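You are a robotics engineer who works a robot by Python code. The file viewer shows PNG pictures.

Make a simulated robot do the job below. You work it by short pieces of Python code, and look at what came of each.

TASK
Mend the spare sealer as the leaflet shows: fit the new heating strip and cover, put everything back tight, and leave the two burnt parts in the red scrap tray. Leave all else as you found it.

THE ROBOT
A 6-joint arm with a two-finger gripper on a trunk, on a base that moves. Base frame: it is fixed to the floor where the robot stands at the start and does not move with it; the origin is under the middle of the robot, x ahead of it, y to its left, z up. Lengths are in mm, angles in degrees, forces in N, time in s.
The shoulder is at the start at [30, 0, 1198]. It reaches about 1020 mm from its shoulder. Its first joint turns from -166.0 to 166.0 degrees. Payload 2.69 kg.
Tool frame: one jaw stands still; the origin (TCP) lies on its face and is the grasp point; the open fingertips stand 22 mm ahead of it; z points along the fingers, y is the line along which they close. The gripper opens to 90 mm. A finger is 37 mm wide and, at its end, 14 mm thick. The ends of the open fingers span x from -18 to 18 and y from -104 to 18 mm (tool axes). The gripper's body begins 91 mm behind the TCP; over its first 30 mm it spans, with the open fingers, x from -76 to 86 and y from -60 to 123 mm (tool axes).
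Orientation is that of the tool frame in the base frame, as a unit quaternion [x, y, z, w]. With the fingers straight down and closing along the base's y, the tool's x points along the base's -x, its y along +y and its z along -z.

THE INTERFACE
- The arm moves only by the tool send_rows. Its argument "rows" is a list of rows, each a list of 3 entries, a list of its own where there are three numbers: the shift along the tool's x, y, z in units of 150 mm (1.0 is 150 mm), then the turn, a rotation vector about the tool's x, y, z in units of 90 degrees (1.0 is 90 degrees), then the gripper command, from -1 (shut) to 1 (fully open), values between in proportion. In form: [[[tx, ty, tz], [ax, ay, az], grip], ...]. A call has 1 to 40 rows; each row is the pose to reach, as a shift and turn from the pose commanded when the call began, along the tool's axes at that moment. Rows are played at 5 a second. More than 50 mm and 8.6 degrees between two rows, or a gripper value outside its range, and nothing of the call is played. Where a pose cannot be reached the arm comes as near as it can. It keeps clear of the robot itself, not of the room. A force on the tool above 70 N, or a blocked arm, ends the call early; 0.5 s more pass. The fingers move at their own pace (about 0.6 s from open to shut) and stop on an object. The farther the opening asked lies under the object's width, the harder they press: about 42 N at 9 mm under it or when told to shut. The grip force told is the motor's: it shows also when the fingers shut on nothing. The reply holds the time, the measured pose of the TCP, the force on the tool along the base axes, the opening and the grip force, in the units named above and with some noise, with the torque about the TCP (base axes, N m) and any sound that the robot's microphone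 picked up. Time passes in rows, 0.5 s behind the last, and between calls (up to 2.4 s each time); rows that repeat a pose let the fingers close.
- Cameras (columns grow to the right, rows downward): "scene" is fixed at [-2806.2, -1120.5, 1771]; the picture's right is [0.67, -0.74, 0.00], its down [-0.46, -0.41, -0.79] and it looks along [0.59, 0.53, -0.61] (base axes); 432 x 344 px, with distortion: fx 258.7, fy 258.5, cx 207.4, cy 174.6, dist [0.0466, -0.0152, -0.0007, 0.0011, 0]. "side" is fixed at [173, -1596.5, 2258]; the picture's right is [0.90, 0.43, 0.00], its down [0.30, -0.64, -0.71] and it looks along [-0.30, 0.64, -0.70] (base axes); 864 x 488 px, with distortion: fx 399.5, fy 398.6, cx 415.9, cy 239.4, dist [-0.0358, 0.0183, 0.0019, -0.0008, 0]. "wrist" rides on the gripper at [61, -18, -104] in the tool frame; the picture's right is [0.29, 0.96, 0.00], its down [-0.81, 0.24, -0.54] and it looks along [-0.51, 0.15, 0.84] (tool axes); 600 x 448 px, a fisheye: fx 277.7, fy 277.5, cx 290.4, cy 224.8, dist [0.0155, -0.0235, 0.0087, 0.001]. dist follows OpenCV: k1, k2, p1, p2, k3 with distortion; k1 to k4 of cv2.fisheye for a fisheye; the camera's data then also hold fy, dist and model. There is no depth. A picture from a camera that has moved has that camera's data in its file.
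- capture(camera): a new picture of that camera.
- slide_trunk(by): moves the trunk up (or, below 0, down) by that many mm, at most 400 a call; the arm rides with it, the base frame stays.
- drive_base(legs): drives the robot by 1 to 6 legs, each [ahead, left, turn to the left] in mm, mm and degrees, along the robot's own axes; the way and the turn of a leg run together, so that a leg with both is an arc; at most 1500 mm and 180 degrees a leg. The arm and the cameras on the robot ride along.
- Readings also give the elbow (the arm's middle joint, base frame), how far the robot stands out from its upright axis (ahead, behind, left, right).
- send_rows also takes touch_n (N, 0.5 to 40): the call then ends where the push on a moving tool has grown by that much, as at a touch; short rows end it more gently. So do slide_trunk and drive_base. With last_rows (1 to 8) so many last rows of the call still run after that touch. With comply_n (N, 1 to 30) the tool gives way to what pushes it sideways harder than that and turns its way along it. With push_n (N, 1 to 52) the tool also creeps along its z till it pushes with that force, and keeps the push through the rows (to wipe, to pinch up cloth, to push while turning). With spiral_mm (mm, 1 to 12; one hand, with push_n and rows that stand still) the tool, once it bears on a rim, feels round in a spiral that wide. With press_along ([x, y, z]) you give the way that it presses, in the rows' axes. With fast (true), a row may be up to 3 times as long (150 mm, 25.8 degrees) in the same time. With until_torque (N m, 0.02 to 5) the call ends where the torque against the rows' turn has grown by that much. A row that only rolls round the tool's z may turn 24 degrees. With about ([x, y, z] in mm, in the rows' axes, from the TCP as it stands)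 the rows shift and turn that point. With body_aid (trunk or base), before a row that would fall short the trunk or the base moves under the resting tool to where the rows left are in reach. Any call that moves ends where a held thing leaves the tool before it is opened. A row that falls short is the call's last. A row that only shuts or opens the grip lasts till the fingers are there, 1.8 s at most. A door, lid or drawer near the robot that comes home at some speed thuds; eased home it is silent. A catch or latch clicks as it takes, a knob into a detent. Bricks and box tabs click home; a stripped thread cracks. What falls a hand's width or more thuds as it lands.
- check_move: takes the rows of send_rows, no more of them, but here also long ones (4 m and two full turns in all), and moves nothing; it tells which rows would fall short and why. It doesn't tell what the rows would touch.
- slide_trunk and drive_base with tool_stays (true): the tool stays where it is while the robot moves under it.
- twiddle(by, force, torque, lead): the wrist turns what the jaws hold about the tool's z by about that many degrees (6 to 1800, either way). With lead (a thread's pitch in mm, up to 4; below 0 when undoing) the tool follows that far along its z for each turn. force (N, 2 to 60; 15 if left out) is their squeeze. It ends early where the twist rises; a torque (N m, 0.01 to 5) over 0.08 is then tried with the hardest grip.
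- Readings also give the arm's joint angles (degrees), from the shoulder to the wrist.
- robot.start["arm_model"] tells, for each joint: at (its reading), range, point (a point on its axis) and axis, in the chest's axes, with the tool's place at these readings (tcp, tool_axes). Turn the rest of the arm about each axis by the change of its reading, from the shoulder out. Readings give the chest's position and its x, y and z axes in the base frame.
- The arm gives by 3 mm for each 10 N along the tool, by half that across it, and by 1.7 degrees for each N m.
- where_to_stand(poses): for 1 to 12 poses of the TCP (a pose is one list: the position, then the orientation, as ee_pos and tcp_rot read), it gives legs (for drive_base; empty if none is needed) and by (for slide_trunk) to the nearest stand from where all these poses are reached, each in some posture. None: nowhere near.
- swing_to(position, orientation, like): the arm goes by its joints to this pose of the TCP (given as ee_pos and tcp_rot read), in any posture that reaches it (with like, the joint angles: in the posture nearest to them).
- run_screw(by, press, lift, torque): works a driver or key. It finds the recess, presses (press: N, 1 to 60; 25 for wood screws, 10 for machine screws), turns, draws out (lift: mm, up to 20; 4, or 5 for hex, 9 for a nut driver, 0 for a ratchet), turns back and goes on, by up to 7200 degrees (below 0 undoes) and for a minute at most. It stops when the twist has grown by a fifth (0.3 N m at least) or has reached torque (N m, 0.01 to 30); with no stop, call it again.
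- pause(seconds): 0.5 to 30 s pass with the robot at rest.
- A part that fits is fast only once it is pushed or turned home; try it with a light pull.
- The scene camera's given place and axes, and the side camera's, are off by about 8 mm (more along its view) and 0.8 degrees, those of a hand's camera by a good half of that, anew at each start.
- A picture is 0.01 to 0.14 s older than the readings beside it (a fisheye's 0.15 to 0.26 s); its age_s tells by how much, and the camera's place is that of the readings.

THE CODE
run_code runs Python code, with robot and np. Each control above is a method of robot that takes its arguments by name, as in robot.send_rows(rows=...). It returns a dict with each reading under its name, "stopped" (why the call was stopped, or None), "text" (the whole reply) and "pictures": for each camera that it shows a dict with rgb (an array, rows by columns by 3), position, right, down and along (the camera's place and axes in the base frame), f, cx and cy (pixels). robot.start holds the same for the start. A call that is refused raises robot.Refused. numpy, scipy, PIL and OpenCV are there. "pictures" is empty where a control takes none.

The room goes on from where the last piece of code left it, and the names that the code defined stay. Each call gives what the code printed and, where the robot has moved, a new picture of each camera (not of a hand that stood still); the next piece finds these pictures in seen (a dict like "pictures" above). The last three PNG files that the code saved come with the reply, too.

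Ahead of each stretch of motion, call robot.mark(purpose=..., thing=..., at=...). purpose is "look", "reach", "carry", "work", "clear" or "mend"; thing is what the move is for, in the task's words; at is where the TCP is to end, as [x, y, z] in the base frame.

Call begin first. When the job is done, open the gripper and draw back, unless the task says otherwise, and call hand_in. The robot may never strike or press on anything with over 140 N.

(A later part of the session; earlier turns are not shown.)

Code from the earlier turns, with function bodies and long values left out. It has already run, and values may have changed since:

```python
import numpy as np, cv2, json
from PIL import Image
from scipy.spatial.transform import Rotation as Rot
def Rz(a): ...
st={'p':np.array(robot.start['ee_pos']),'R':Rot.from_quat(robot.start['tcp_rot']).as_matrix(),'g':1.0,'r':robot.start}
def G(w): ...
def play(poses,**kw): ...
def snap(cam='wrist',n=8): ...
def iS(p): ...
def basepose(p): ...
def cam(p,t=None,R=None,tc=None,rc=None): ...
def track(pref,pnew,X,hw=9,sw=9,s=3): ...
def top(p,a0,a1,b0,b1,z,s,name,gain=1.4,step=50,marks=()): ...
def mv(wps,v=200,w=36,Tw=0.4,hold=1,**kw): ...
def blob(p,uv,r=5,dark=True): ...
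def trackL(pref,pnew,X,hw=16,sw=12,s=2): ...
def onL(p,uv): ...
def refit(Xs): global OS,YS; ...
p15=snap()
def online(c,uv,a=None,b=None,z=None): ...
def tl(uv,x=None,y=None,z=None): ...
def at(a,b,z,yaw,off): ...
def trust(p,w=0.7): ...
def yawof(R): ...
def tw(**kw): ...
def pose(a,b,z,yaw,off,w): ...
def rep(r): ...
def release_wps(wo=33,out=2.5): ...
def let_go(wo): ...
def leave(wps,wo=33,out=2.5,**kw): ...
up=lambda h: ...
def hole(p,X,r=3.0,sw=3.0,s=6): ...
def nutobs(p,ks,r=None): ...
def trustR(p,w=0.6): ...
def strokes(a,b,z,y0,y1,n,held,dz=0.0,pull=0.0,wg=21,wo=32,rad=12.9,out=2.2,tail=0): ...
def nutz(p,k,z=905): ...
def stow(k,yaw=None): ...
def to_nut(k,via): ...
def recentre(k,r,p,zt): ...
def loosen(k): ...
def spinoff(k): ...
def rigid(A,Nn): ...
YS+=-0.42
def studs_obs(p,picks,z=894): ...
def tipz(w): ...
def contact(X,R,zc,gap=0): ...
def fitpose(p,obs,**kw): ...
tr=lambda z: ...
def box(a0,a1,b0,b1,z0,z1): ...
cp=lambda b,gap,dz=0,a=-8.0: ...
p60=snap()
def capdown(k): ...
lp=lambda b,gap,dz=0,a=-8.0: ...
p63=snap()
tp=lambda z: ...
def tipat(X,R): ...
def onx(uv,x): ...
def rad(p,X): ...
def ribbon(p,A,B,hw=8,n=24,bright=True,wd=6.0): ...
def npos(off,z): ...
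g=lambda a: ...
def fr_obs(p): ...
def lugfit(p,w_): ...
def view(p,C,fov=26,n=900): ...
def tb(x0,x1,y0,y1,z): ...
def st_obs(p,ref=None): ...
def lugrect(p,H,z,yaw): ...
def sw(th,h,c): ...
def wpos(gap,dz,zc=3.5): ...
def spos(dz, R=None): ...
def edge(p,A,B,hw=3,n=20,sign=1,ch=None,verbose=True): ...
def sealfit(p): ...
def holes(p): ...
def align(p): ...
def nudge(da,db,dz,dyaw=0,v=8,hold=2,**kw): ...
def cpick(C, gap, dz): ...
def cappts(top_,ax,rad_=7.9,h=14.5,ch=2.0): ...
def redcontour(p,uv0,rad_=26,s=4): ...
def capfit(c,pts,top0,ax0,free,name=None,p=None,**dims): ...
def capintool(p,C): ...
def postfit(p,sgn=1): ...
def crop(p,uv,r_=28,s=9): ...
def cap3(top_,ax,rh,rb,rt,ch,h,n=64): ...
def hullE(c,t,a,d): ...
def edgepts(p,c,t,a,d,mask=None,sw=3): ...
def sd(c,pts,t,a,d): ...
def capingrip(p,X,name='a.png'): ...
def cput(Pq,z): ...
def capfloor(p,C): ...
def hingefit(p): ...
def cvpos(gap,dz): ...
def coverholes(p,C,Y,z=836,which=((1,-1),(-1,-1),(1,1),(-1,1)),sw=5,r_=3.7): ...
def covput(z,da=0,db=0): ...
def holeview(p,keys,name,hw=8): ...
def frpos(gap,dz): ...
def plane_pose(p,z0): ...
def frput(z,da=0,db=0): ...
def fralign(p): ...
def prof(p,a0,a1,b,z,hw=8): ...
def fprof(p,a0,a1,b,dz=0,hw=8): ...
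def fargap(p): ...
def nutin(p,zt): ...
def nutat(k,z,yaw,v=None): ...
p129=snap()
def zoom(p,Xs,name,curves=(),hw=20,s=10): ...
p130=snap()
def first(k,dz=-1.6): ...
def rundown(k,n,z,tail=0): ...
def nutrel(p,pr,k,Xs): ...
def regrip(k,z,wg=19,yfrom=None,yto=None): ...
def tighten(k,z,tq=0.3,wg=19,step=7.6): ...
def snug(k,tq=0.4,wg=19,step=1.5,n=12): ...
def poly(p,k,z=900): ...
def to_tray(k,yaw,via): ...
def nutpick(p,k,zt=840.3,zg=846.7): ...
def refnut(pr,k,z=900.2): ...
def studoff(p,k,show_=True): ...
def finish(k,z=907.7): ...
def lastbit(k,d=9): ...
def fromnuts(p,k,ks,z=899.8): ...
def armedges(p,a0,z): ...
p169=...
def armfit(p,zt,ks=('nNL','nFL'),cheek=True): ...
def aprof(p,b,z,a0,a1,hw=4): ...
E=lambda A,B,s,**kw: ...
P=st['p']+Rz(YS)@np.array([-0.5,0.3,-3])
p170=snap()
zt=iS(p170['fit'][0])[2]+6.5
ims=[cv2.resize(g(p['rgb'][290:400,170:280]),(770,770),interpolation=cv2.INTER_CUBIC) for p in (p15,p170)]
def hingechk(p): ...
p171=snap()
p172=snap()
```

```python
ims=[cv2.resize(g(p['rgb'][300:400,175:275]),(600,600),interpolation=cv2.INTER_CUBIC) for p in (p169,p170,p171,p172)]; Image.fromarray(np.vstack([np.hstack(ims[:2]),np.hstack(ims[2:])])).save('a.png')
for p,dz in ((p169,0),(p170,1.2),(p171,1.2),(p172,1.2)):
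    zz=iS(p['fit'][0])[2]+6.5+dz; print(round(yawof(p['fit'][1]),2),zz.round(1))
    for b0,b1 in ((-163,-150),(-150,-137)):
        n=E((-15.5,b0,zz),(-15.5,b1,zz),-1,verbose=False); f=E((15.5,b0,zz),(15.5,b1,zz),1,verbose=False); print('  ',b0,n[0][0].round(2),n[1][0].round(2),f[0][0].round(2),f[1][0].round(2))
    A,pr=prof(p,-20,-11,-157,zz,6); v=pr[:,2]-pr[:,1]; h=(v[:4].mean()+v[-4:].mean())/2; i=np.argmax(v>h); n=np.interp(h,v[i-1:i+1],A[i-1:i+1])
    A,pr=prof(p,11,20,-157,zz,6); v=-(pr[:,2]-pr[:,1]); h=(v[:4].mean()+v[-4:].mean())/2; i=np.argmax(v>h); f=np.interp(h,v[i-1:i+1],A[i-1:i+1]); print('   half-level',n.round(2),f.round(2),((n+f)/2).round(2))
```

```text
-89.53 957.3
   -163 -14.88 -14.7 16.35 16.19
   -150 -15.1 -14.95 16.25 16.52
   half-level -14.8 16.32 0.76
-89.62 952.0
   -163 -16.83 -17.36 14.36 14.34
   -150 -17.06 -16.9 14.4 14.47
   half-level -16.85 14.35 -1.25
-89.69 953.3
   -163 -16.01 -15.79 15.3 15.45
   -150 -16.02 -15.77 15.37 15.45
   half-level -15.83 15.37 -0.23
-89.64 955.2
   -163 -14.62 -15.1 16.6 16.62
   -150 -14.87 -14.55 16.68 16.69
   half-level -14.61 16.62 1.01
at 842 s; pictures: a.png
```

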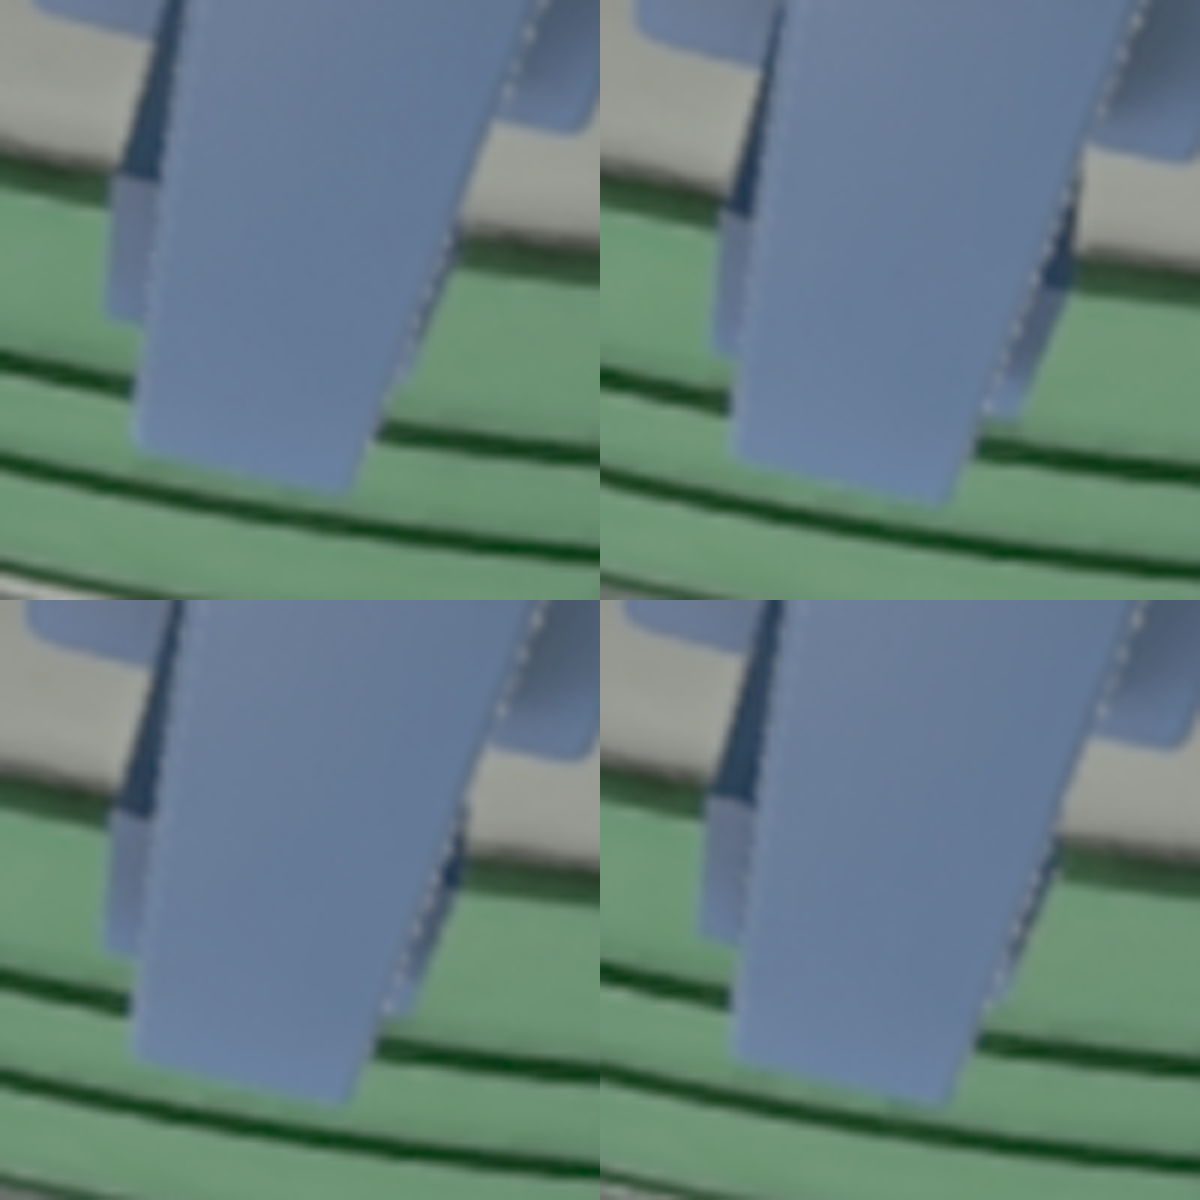

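```python
def hingechk(p,dz=1.2):
    zt=iS(p['fit'][0])[2]+6.5; armfit(p,zt); zz=zt+dz
    def hl(a0,a1,b,z,sg):
        A,pr=prof(p,a0,a1,b,z,6); v=sg*(pr[:,2]-pr[:,1]); h=(v[:4].mean()+v[-4:].mean())/2; i=np.argmax(v>h); return float(np.interp(h,v[i-1:i+1],A[i-1:i+1]))
    c1=hl(-28,-20,-160,930.5,1); c2=hl(20,28,-160,930.5,-1); print('cheeks',round(c1,2),round(c2,2),'centre',round((c1+c2)/2,2))
    e=[edge(p,(15.5*s,-125,zz),(15.5*s,-100,zz),sign=1,ch=(1,1,1),hw=2.5,n=8,verbose=False) for s in (1,)]; print([x[0].round(2) for x in e[0]])
P=st['p']+Rz(YS)@np.array([-0.3,0.2,-2])
r=mv([(P,None,None,8),(P+[0,0,-22],None,None,14)],Tw=0.2,hold=2,touch_n=2.8)
p173=snap();fitpose(p173,[]); hingechk(p173)
ims=[cv2.resize(g(p['rgb'][290:400,170:280]),(770,770),interpolation=cv2.INTER_CUBIC) for p in (p15,p173)]; Image.fromarray(np.hstack(ims)).save('a.png')
```

```text
t 843.7 pos [559.7, 18.5, 944.3] F [0.7, 0.4, -2.1] T [-0.04, -0.06, -0.03] w 31.2 ff 41.5 J [-2.0, 40.6, 0.0, 107.4, -0.4, 31.6, 113.6] stop stopped in row 5: the force on the tool changed by as much as was asked; the commanded pose now lies on the row's line, as far along as the tool got
    joints allow a turn about the tool's z of: [60.0, -280.0] | stopped in row 5: the force on the tool changed by as much as was asked; the commanded pose now lies on the row's line, as far along as the tool got
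    S [ 15.2  -2.5 944.3] err [-0.3 -0.4 21.7] rot err [-0.03 -0.25  0.31] F(S) [ 0.5  0.6 -2.1]
fit tcp [ 15.7  -2.4 943.5] d [-0.5  0.5 -0.3] [-0.01  0.01  0.03] res [] leaf 6 0.08
{'nNL': [-0.1, -0.9], 'nFL': [0.1, -0.7]} mid at b25 0.09 w 30.69 handle b 79.31 rel nuts 80.11 end b -172.03
cheeks -24.19 24.09 centre -0.05
[np.float64(17.15), np.float64(16.69)]
at 844 s; pictures: scene, wrist, side, a.png
```

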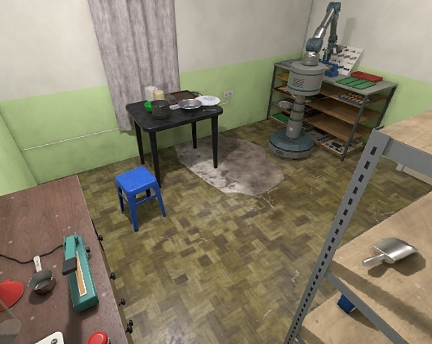

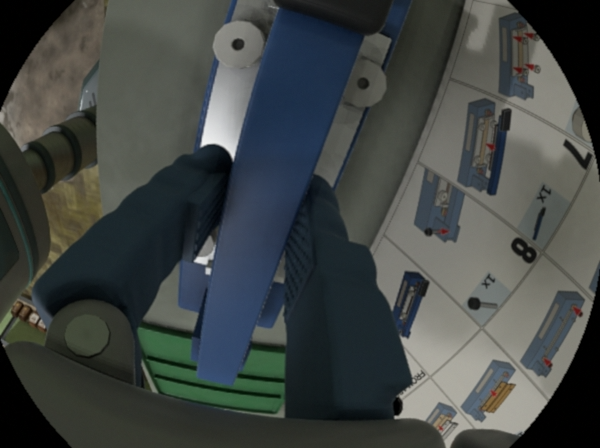

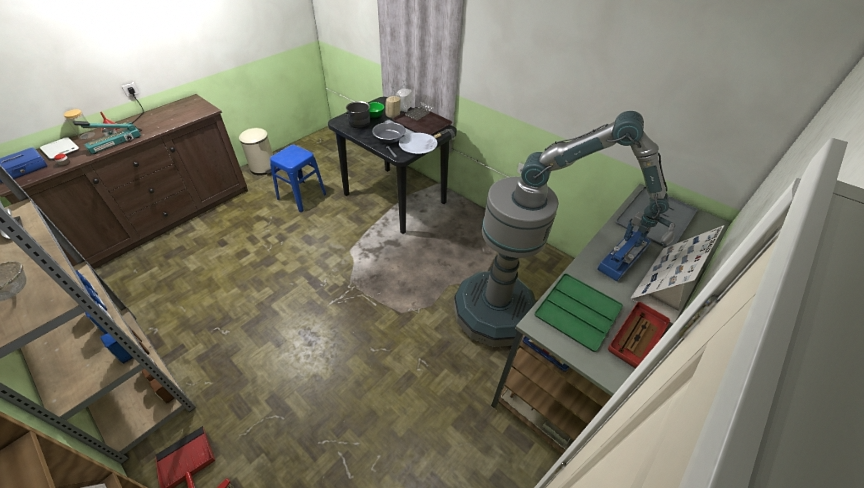

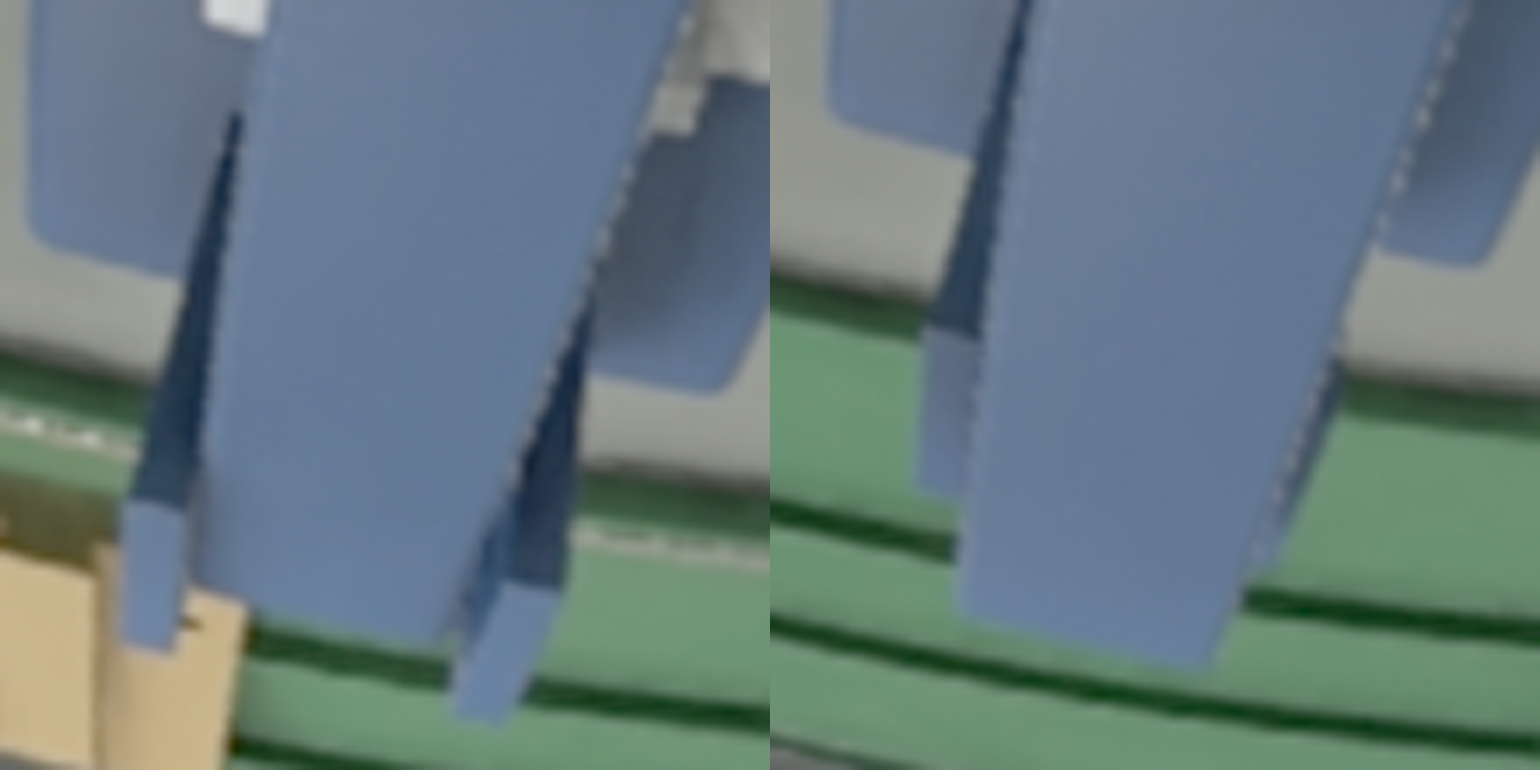

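```python
def endc(p,dz):
    zz=iS(p['fit'][0])[2]+6.5+dz
    def hl(a0,a1,b,z,sg,hw=6):
        A,pr=prof(p,a0,a1,b,z,hw); v=sg*(pr[:,2]-pr[:,1]); h=(v[:4].mean()+v[-4:].mean())/2; i=np.argmax(v>h); return float(np.interp(h,v[i-1:i+1],A[i-1:i+1]))
    n=hl(-20,-11,-158,zz,1); f=hl(11,20,-158,zz,-1); c1=hl(-28,-20.5,-162,930.5,1); c2=hl(21.5,28,-162,930.5,-1)
    print('arm',round(n,2),round(f,2),'mid',round((n+f)/2,2),'cheeks',round(c1,2),round(c2,2),'mid',round((c1+c2)/2,2),'-> off',round((n+f-c1-c2)/2,2),'yaw',round(yawof(p['fit'][1]),2))
for p,dz in ((p169,0),(p170,1.2),(p171,1.2),(p172,1.2),(p173,1.9)): endc(p,dz)
for p,n in ((p129,129),(p130,130),(p63,63),(p60,60)):
    print(n,iS(cam(p)['position']).round(0))
    for a0 in (-24,-16.5,16.5,24):
        A,pr=prof(p,a0-3,a0+3,-150,930.5,10); v=pr.mean(1); d=np.gradient(v); i=np.abs(d).argmax(); w=np.abs(d[max(i-2,0):i+3]); print('  ',a0,(A[max(i-2,0):i+3]@w/w.sum()).round(2),d[i].round(1))
top(p129,-40,40,-190,-110,930.5,10,'a.png',step=10);
```

```text
arm -14.78 16.33 mid 0.78 cheeks -24.03 24.22 mid 0.09 -> off 0.68 yaw -89.53
arm -16.83 14.35 mid -1.24 cheeks -23.79 24.14 mid 0.18 -> off -1.42 yaw -89.62
arm -15.82 15.36 mid -0.23 cheeks -24.15 24.14 mid -0.0 -> off -0.23 yaw -89.69
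arm -14.59 16.62 mid 1.02 cheeks -24.08 24.36 mid 0.14 -> off 0.87 yaw -89.64
arm -15.02 16.45 mid 0.71 cheeks -24.2 24.25 mid 0.03 -> off 0.69 yaw -89.67
129 [  27.  -89. 1028.]
   -24 -25.19 2.9
   -16.5 -19.05 -17.7
   16.5 15.95 23.5
   24 22.5 -7.8
130 [  23.  -89. 1025.]
   -24 -25.43 3.3
   -16.5 -19.27 -18.9
   16.5 15.45 25.3
   24 22.67 7.8
63 [  32. -172. 1021.]
   -24 -25.71 9.9
   -16.5 -18.77 -9.8
   16.5 16.02 14.9
   24 22.69 -5.8
60 [  20. -172. 1033.]
   -24 -24.97 2.5
   -16.5 -18.23 -9.5
   16.5 16.31 12.1
   24 23.47 -9.6
at 844 s; pictures: a.png
```

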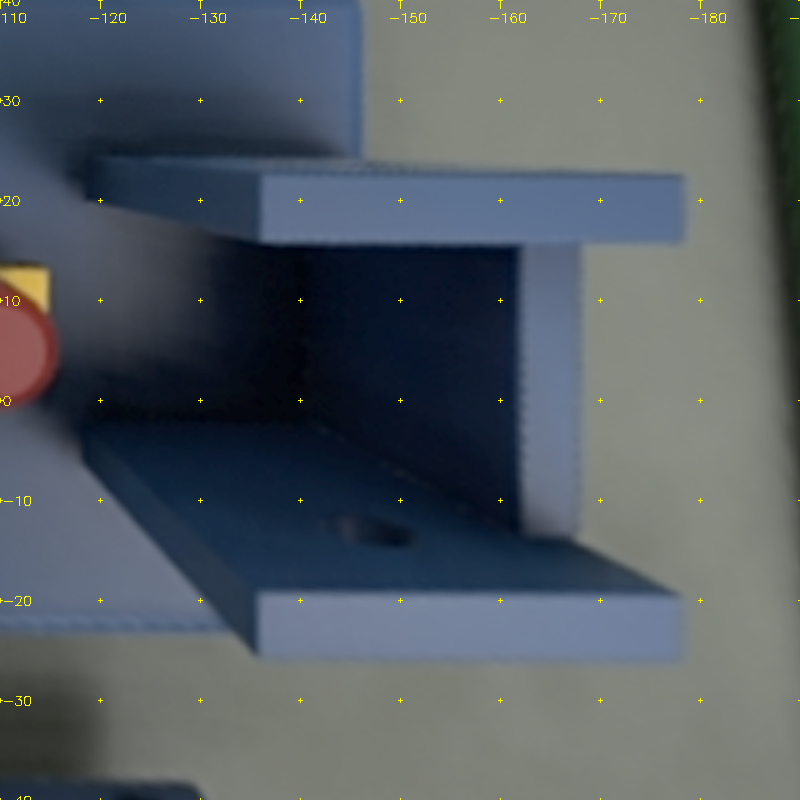

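```python
print(iS(st['p']))
r=nudge(-0.4,0,0,0,v=3)
p174=snap();fitpose(p174,[]); armfit(p174,iS(p174['fit'][0])[2]+6.5); endc(p174,1.9)
```

```text
[ 15.53  -2.12 944.3 ]
t 844.5 pos [559.7, 18.3, 942.1] F [-0.1, -0.9, -3.0] T [-0.05, -0.07, -0.02] w 31.2 ff 41.5 J [-1.9, 40.7, 0.0, 107.6, 0.6, 31.4, 112.6] stop None
    mean force: [0.22, 0.35, -2.14] | joints allow a turn about the tool's z of: [60.0, -280.0]
    S [ 15.3  -2.7 942.1] err [ 0.2 -0.6 -2.2] rot err [0.57 0.03 0.38] F(S) [ 0.2 -0.9 -3. ]
fit tcp [ 15.3  -1.6 942.7] d [-0.4  1.3  0.2] [-0.25  0.07  0.28] res [] leaf 6 0.27
{'nNL': [-0.4, -1.2], 'nFL': [0.2, -1.0]} mid at b25 -0.33 w 30.73 handle b 80.17 rel nuts 81.27 end b -170.52
arm -14.69 16.53 mid 0.92 cheeks -23.72 24.42 mid 0.35 -> off 0.57 yaw -89.47
at 845 s; pictures: scene, wrist, side
```

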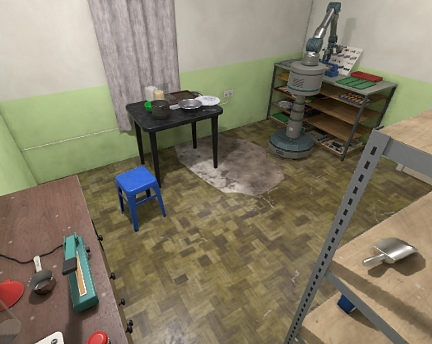

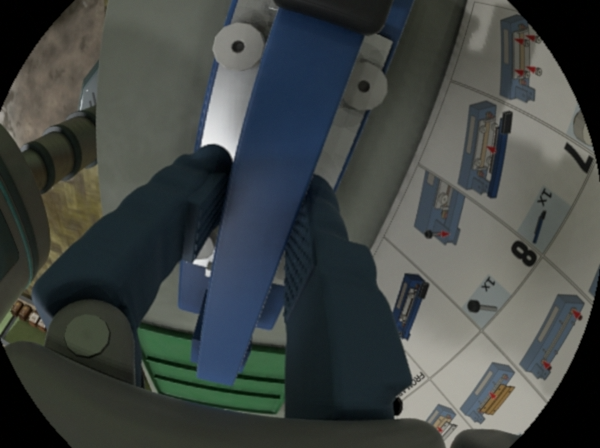

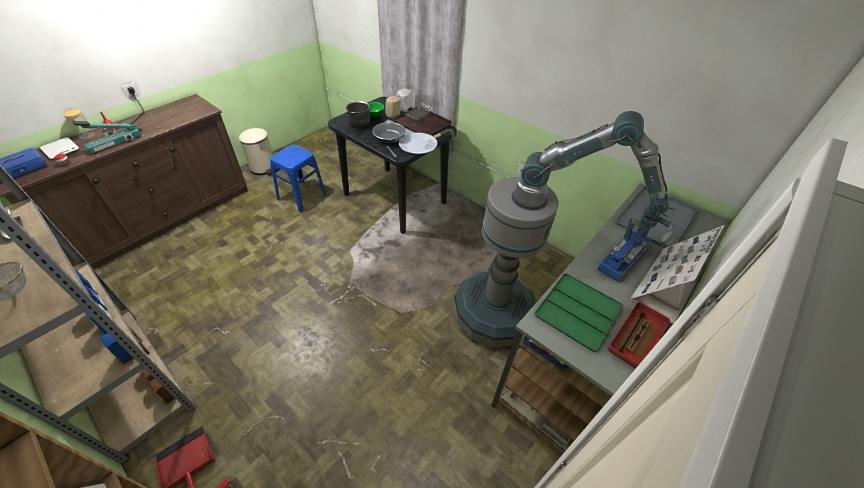

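```python
ps=[(st['p'],Rz(-0.3*f)@st['R'],st['g']) for f in (1/3,2/3,1,1,1)]
r=play(ps); rep(r)
p175=snap();fitpose(p175,[]); armfit(p175,iS(p175['fit'][0])[2]+6.5); endc(p175,1.9)
```

```text
t 845.6 pos [559.6, 18.5, 942.1] F [-0.1, -0.6, -2.7] T [-0.04, -0.05, -0.03] w 31.2 ff 42.2 J [-1.9, 40.7, 0.0, 107.5, 0.6, 31.4, 112.7] stop None
    mean force: [-0.1, -0.19, -3.42] | joints allow a turn about the tool's z of: [60.0, -280.0]
    yaw -89.8 centre [  2.2  -2.6 942.1] meanF(S) [-0.  -0.2 -3.4]
fit tcp [ 15.4  -1.6 942.2] d [-0.2  1.1 -0.4] [-0.    0.02  0.06] res [] leaf 5 0.06
{'nNL': [0.0, -0.9], 'nFL': [0.2, -0.8]} mid at b25 -0.11 w 30.78 handle b 80.17 rel nuts 81.02 end b -170.24
arm -15.26 15.89 mid 0.31 cheeks -24.21 24.24 mid 0.01 -> off 0.3 yaw -89.72
at 846 s; pictures: scene, wrist, side
```

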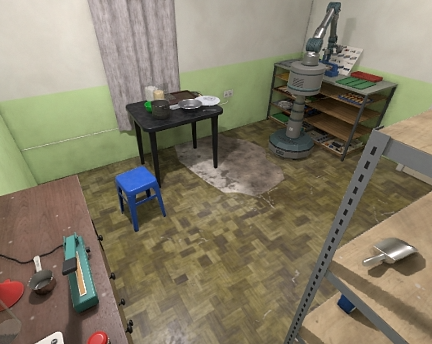

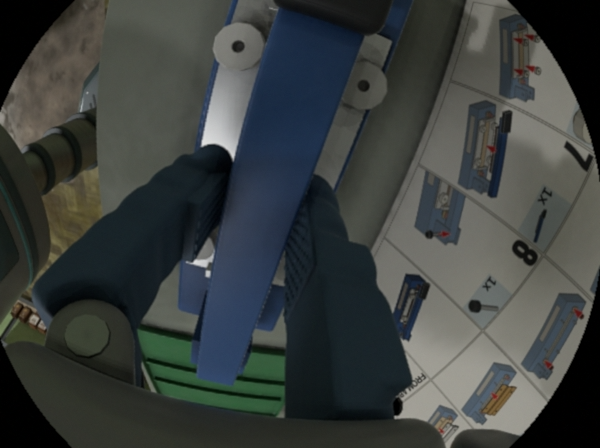

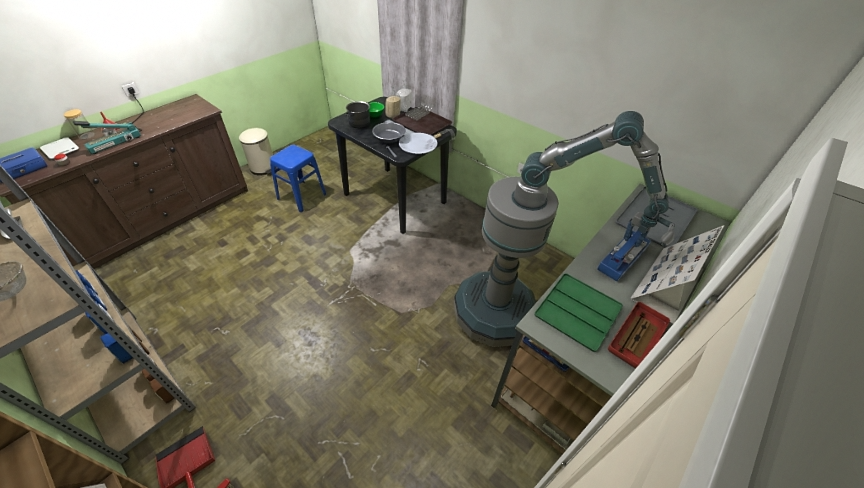

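```python
P=st['p']+Rz(YS)@np.array([0,-0.1,-4])
r=mv([(P,None,None,8),(P+Rz(YS)@np.array([0,-0.4,-16]),None,None,14)],Tw=0.2,hold=2,touch_n=2.8)
p176=snap();fitpose(p176,[]); armfit(p176,iS(p176['fit'][0])[2]+6.5); endc(p176,1.5)
ims=[cv2.resize(g(p['rgb'][290:400,170:280]),(770,770),interpolation=cv2.INTER_CUBIC) for p in (p15,p176)]; Image.fromarray(np.hstack(ims)).save('a.png')
```

```text
t 848.2 pos [560.0, 17.3, 922.9] F [-0.2, -0.3, -2.8] T [-0.07, -0.03, 0.01] w 31.2 ff 41.5 J [-1.9, 42.9, 0.0, 107.4, 0.6, 29.3, 112.6] stop None
    mean force: [0.46, 0.49, -3.31] | joints allow a turn about the tool's z of: [60.0, -280.0]
    S [ 15.9  -3.5 922.9] err [ 0.8 -0.9 -1.4] rot err [0.32 0.06 0.61] F(S) [-0.1 -0.4 -2.8]
fit tcp [ 14.8  -2.  922.2] d [-1.   1.5 -0.1] [-0.05  0.    0.  ] res [] leaf 6 0.2
{'nNL': [-0.2, -0.7], 'nFL': [-0.1, -0.6]} mid at b25 -0.71 w 30.87 handle b 79.78 rel nuts 80.43 end b -171.1
Traceback (most recent call last):
  File "code240", line 3, in <module>
    p176=snap();fitpose(p176,[]); armfit(p176,iS(p176['fit'][0])[2]+6.5); endc(p176,1.5)
                                                                          ~~~~^^^^^^^^^^
  File "code237", line 5, in endc
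    n=hl(-20,-11,-158,zz,1); f=hl(11,20,-158,zz,-1); c1=hl(-28,-20.5,-162,930.5,1); c2=hl(21.5,28,-162,930.5,-1)
  File "code237", line 4, in hl
    A,pr=prof(p,a0,a1,b,z,hw); v=sg*(pr[:,2]-pr[:,1]); h=(v[:4].mean()+v[-4:].mean())/2; i=np.argmax(v>h); return float(np.interp(h,v[i-1:i+1],A[i-1:i+1]))
                                                                                                                        ~~~~~~~~~^^^^^^^^^^^^^^^^^^^^^^^^^
ValueError: array of sample points is empty
at 848 s; pictures: scene, wrist, side
```

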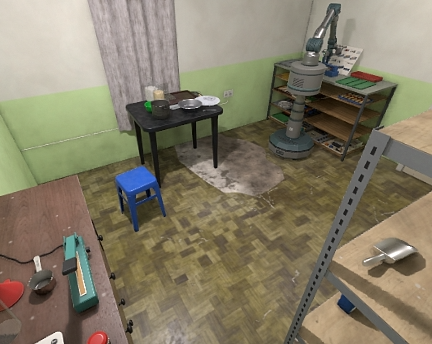

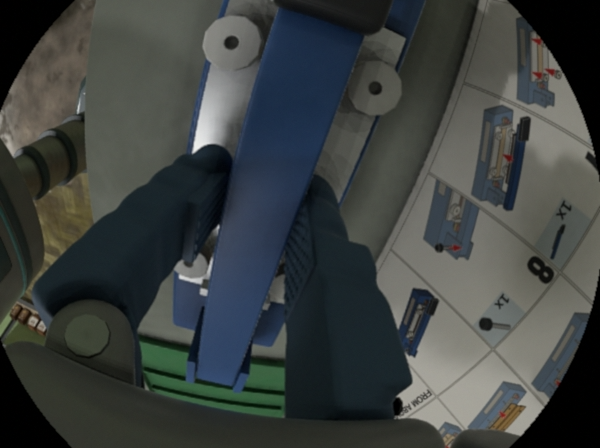

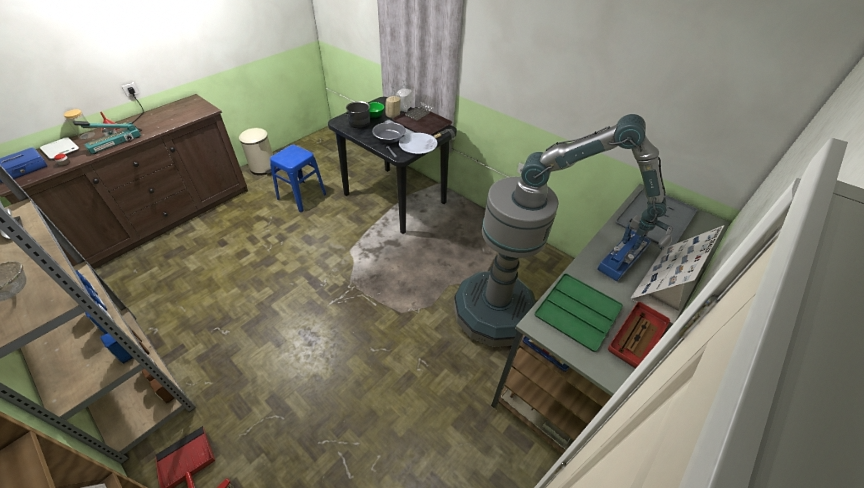

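```python
Rl=Rot.from_rotvec(np.radians(0.45)*(Rz(YS)@np.array([1.,0,0]))).as_matrix()@st['R']
P=st['p']+Rz(YS)@np.array([0.35,-0.25,-0.5])
r=mv([(P,Rl,None,1.5),(P+[0,0,-5],None,None,5)],Tw=0.2,hold=1,touch_n=3.2)
p177=snap();fitpose(p177,[]); armfit(p177,iS(p177['fit'][0])[2]+6.5); armfit(p177,927)
ims=[cv2.resize(g(p['rgb'][290:400,170:280]),(770,770),interpolation=cv2.INTER_CUBIC) for p in (p15,p177)]; Image.fromarray(np.hstack(ims)).save('a.png')
```

```text
t 850.0 pos [559.4, 19.0, 920.8] F [0.3, -0.7, -3.9] T [0.0, -0.04, -0.06] w 31.2 ff 42.1 J [-1.7, 42.9, 0.0, 107.5, 1.2, 29.1, 111.9] stop stopped in row 6: the force on the tool changed by as much as was asked; the commanded pose now lies on the row's line, as far along as the tool got
    joints allow a turn about the tool's z of: [60.0, -280.0] | stopped in row 6: the force on the tool changed by as much as was asked; the commanded pose now lies on the row's line, as far along as the tool got
    S [ 14.8  -2.2 920.8] err [-0.7  0.7  2. ] rot err [0.12 0.02 0.77] F(S) [ 0.5 -0.5 -3.9]
fit tcp [ 15.1  -2.5 921.5] d [-0.3  0.6  0.4] [-0.02 -0.03 -0.05] res [] leaf 6 0.19
{'nNL': [-0.2, -0.8], 'nFL': [-0.1, -0.7]} mid at b25 -0.46 w 30.91 handle b 79.36 rel nuts 80.11 end b -169.59
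{'nNL': [-0.2, -0.8], 'nFL': [-0.1, -0.7]} mid at b25 -0.42 w 31.21 handle b 79.57 rel nuts 80.32 end b -171.6
at 850 s; pictures: scene, wrist, side, a.png
```

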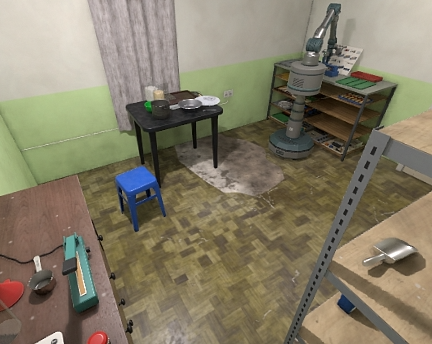

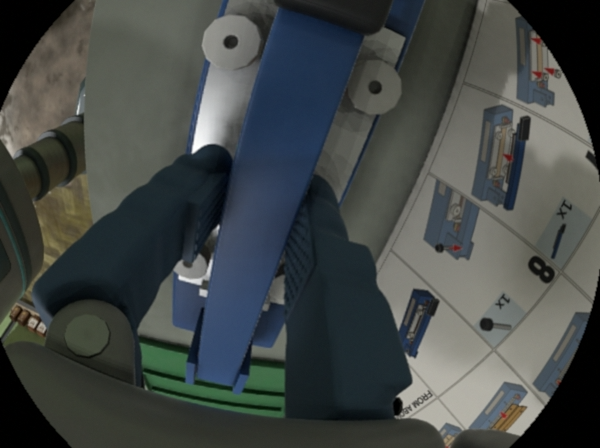

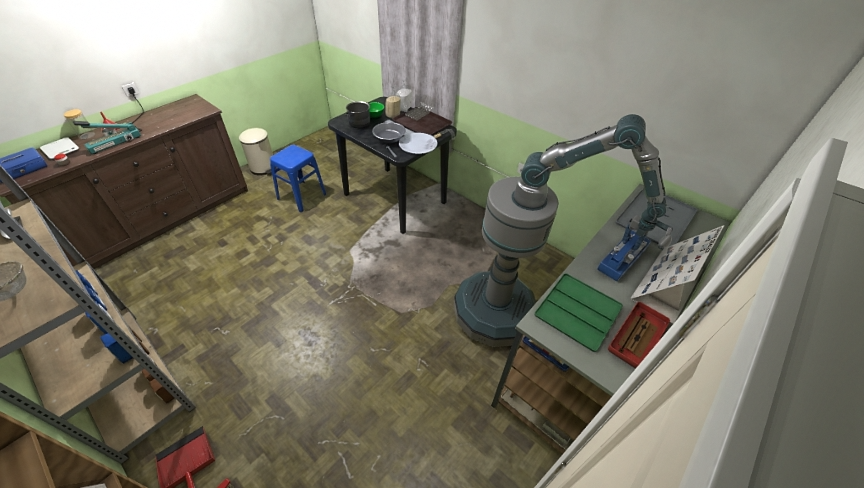

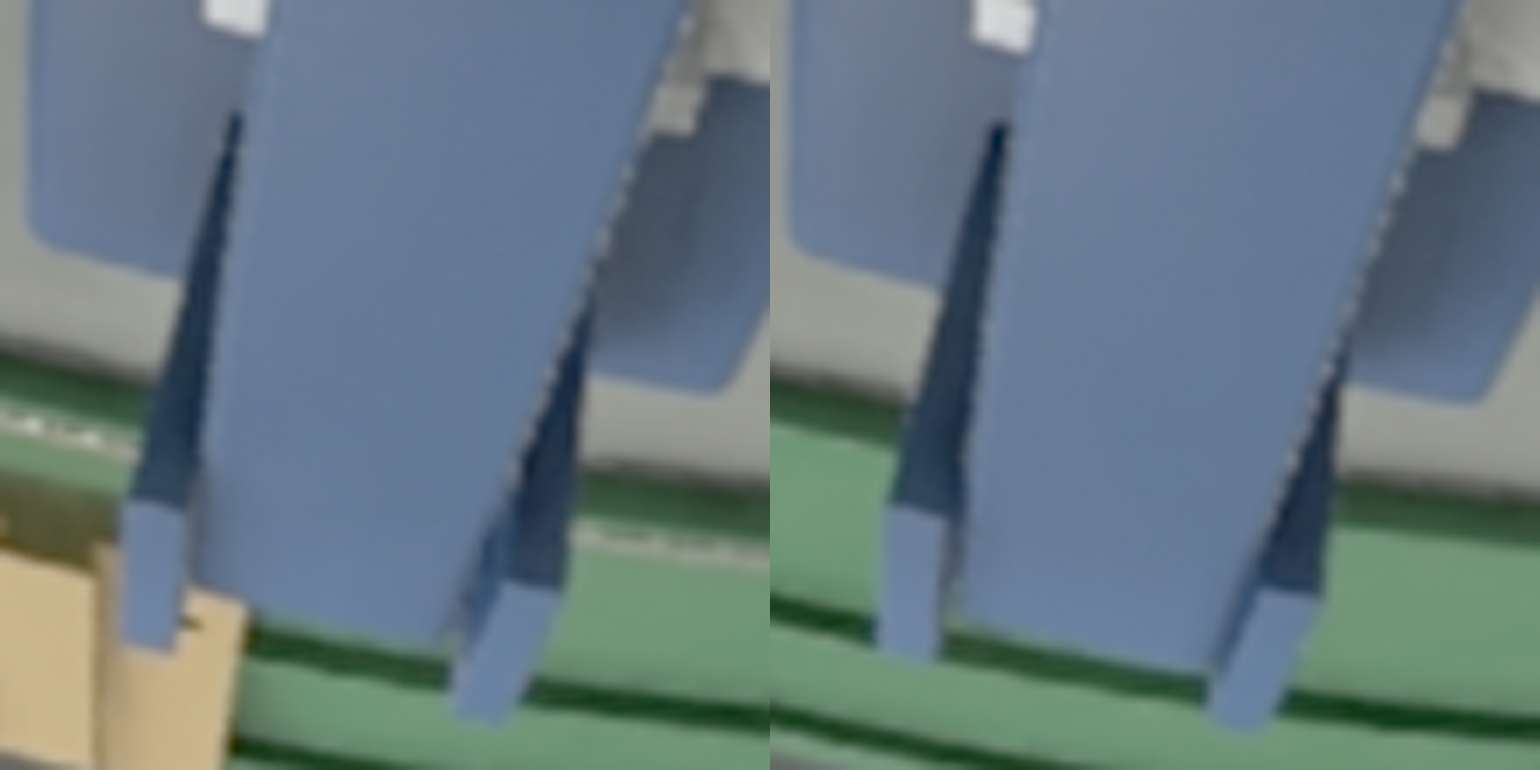

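```python
r=nudge(0.1,0,-1.6,0,v=4)
p178=snap();fitpose(p178,[]); armfit(p178,927)
robot.mark(purpose='clear',thing='sealer arm',at=(st['p']+[0,0,40]).tolist())
r=play([(st['p'],st['R'],G(29.5)),(st['p'],st['R'],G(33)),(st['p']+st['R'][:,1]*0.8,st['R'],G(36)),(st['p']+st['R'][:,1]*2.5+[0,0,1.5],st['R'],G(39))])
p179=snap();fitpose(p179,[]); armfit(p179,927)
ims=[cv2.resize(g(p['rgb'][290:400,170:280]),(600,600),interpolation=cv2.INTER_CUBIC) for p in (p15,p178,p179)]; Image.fromarray(np.hstack(ims)).save('a.png')
```

```text
t 851.2 pos [560.2, 17.4, 921.3] F [-1.0, 1.5, 1.4] T [0.3, -0.06, -0.01] w 31.2 ff 42.2 J [-1.4, 43.1, 0.0, 107.4, 2.1, 29.2, 110.8] stop None
    mean force: [-1.17, 0.95, -0.4] | joints allow a turn about the tool's z of: [60.0, -280.0]
    S [ 16.1  -3.4 921.3] err [ 0.5 -0.5  2.1] rot err [0.67 0.21 0.77] F(S) [-1.5  1.   1.4]
fit tcp [ 15.4  -2.6 921. ] d [-1.   1.  -0.1] [-0.07  0.01  0.  ] res [] leaf 6 0.2
{'nNL': [-0.1, -0.6], 'nFL': [0.0, -0.6]} mid at b25 -0.12 w 31.16 handle b 79.42 rel nuts 80.02 end b -168.26
t 853.2 pos [562.4, 17.1, 921.5] F [0.9, -1.1, -0.1] T [-0.03, 0.04, -0.04] w 38.7 ff 0.0 J [-1.6, 43.3, 0.0, 106.8, 1.0, 29.6, 112.0] stop None
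    joints allow a turn about the tool's z of: [60.0, -280.0]
fit tcp [ 18.3  -2.7 921.5] d [-0.1  0.1  0. ] [ 0.   -0.03 -0.09] res [] leaf 6 0.2
{'nNL': [-0.5, -0.9], 'nFL': [-0.4, -0.8]} mid at b25 0.18 w 30.94 handle b 78.83 rel nuts 79.68 end b -167.69
at 853 s; pictures: scene, wrist, side, a.png
```

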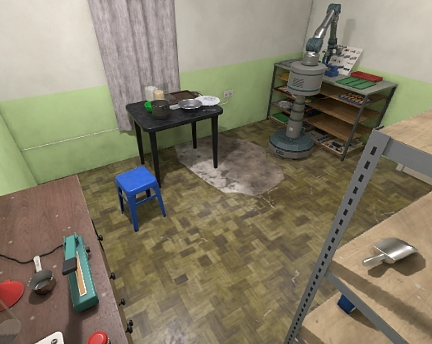

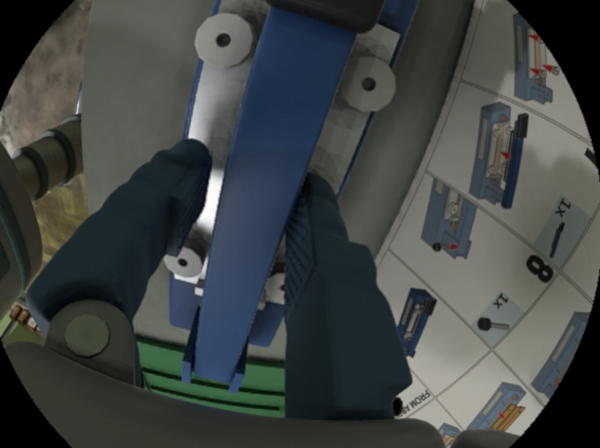

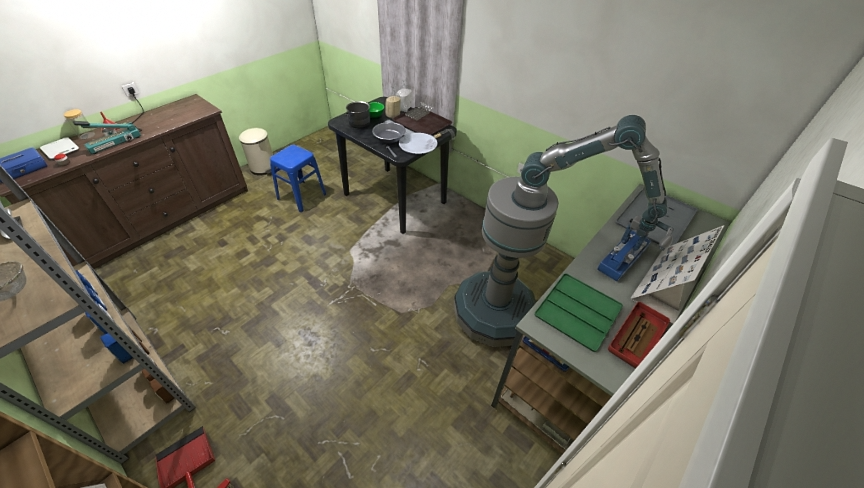

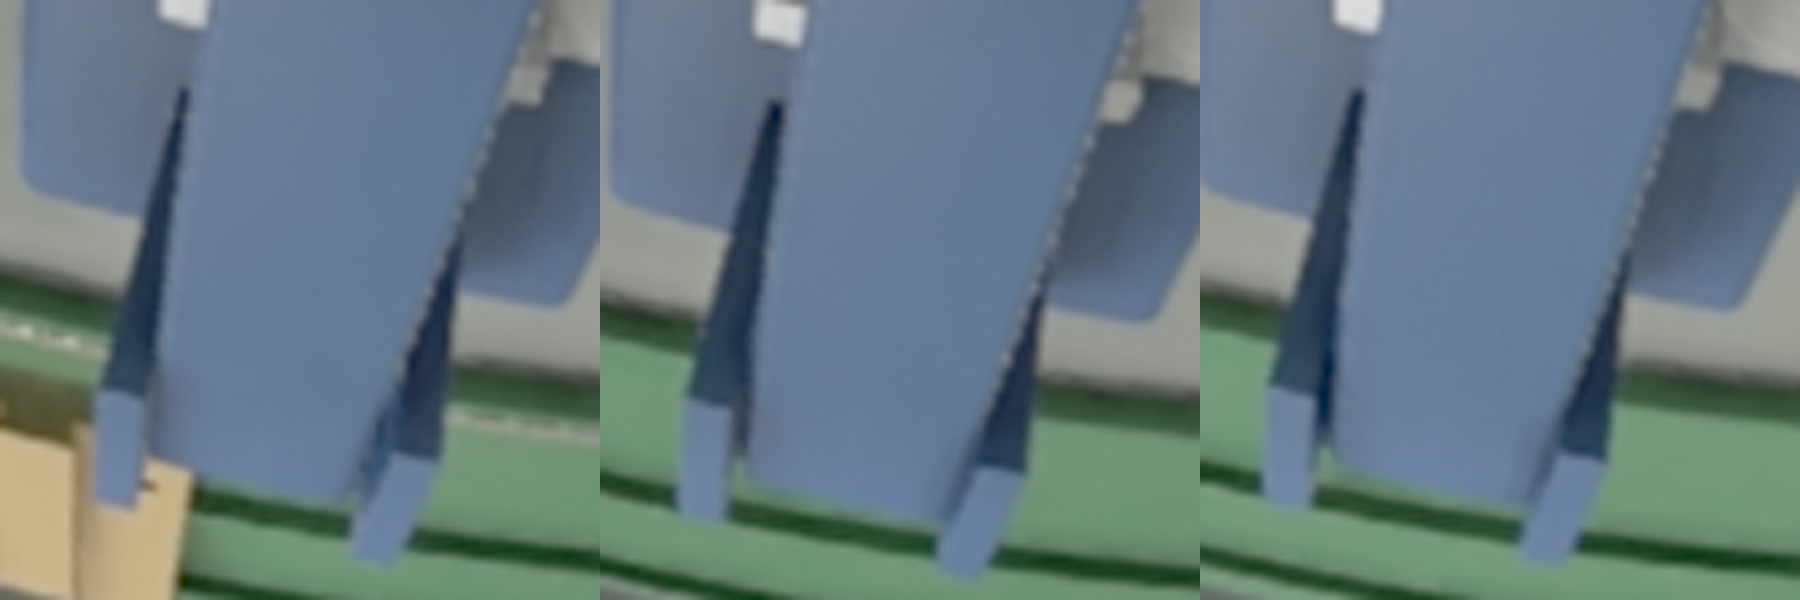

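```python
for i in range(1,11):
    p=globals().get('p%d'%i)
    if p is not None:
        try: print(i,iS(cam(p)['position']).round(0),'fit' in p,round(yawof(basepose(p)[1]),1))
        except Exception as e: print(i,e)
ims=[g(globals()['p%d'%i]['rgb']) for i in range(2,11)]
Image.fromarray(np.vstack([np.hstack(ims[i:i+3]) for i in (0,3,6)])).save('a.png')
```

```text
1 [ -99. -394. 1144.] True 3.1
2 [   5. -128. 1131.] True 3.2
3 [  -7.   72. 1140.] True 3.2
4 [ -97.   -9. 1105.] True 0.2
5 [-107. -159. 1068.] True -0.2
6 [-102. -164. 1043.] False 0.1
7 [-103. -164. 1034.] True 0.1
8 [-103. -165. 1032.] False 0.3
9 [-132. -166. 1033.] True 0.3
10 [-165. -167. 1034.] True 0.3
at 853 s; pictures: a.png
```

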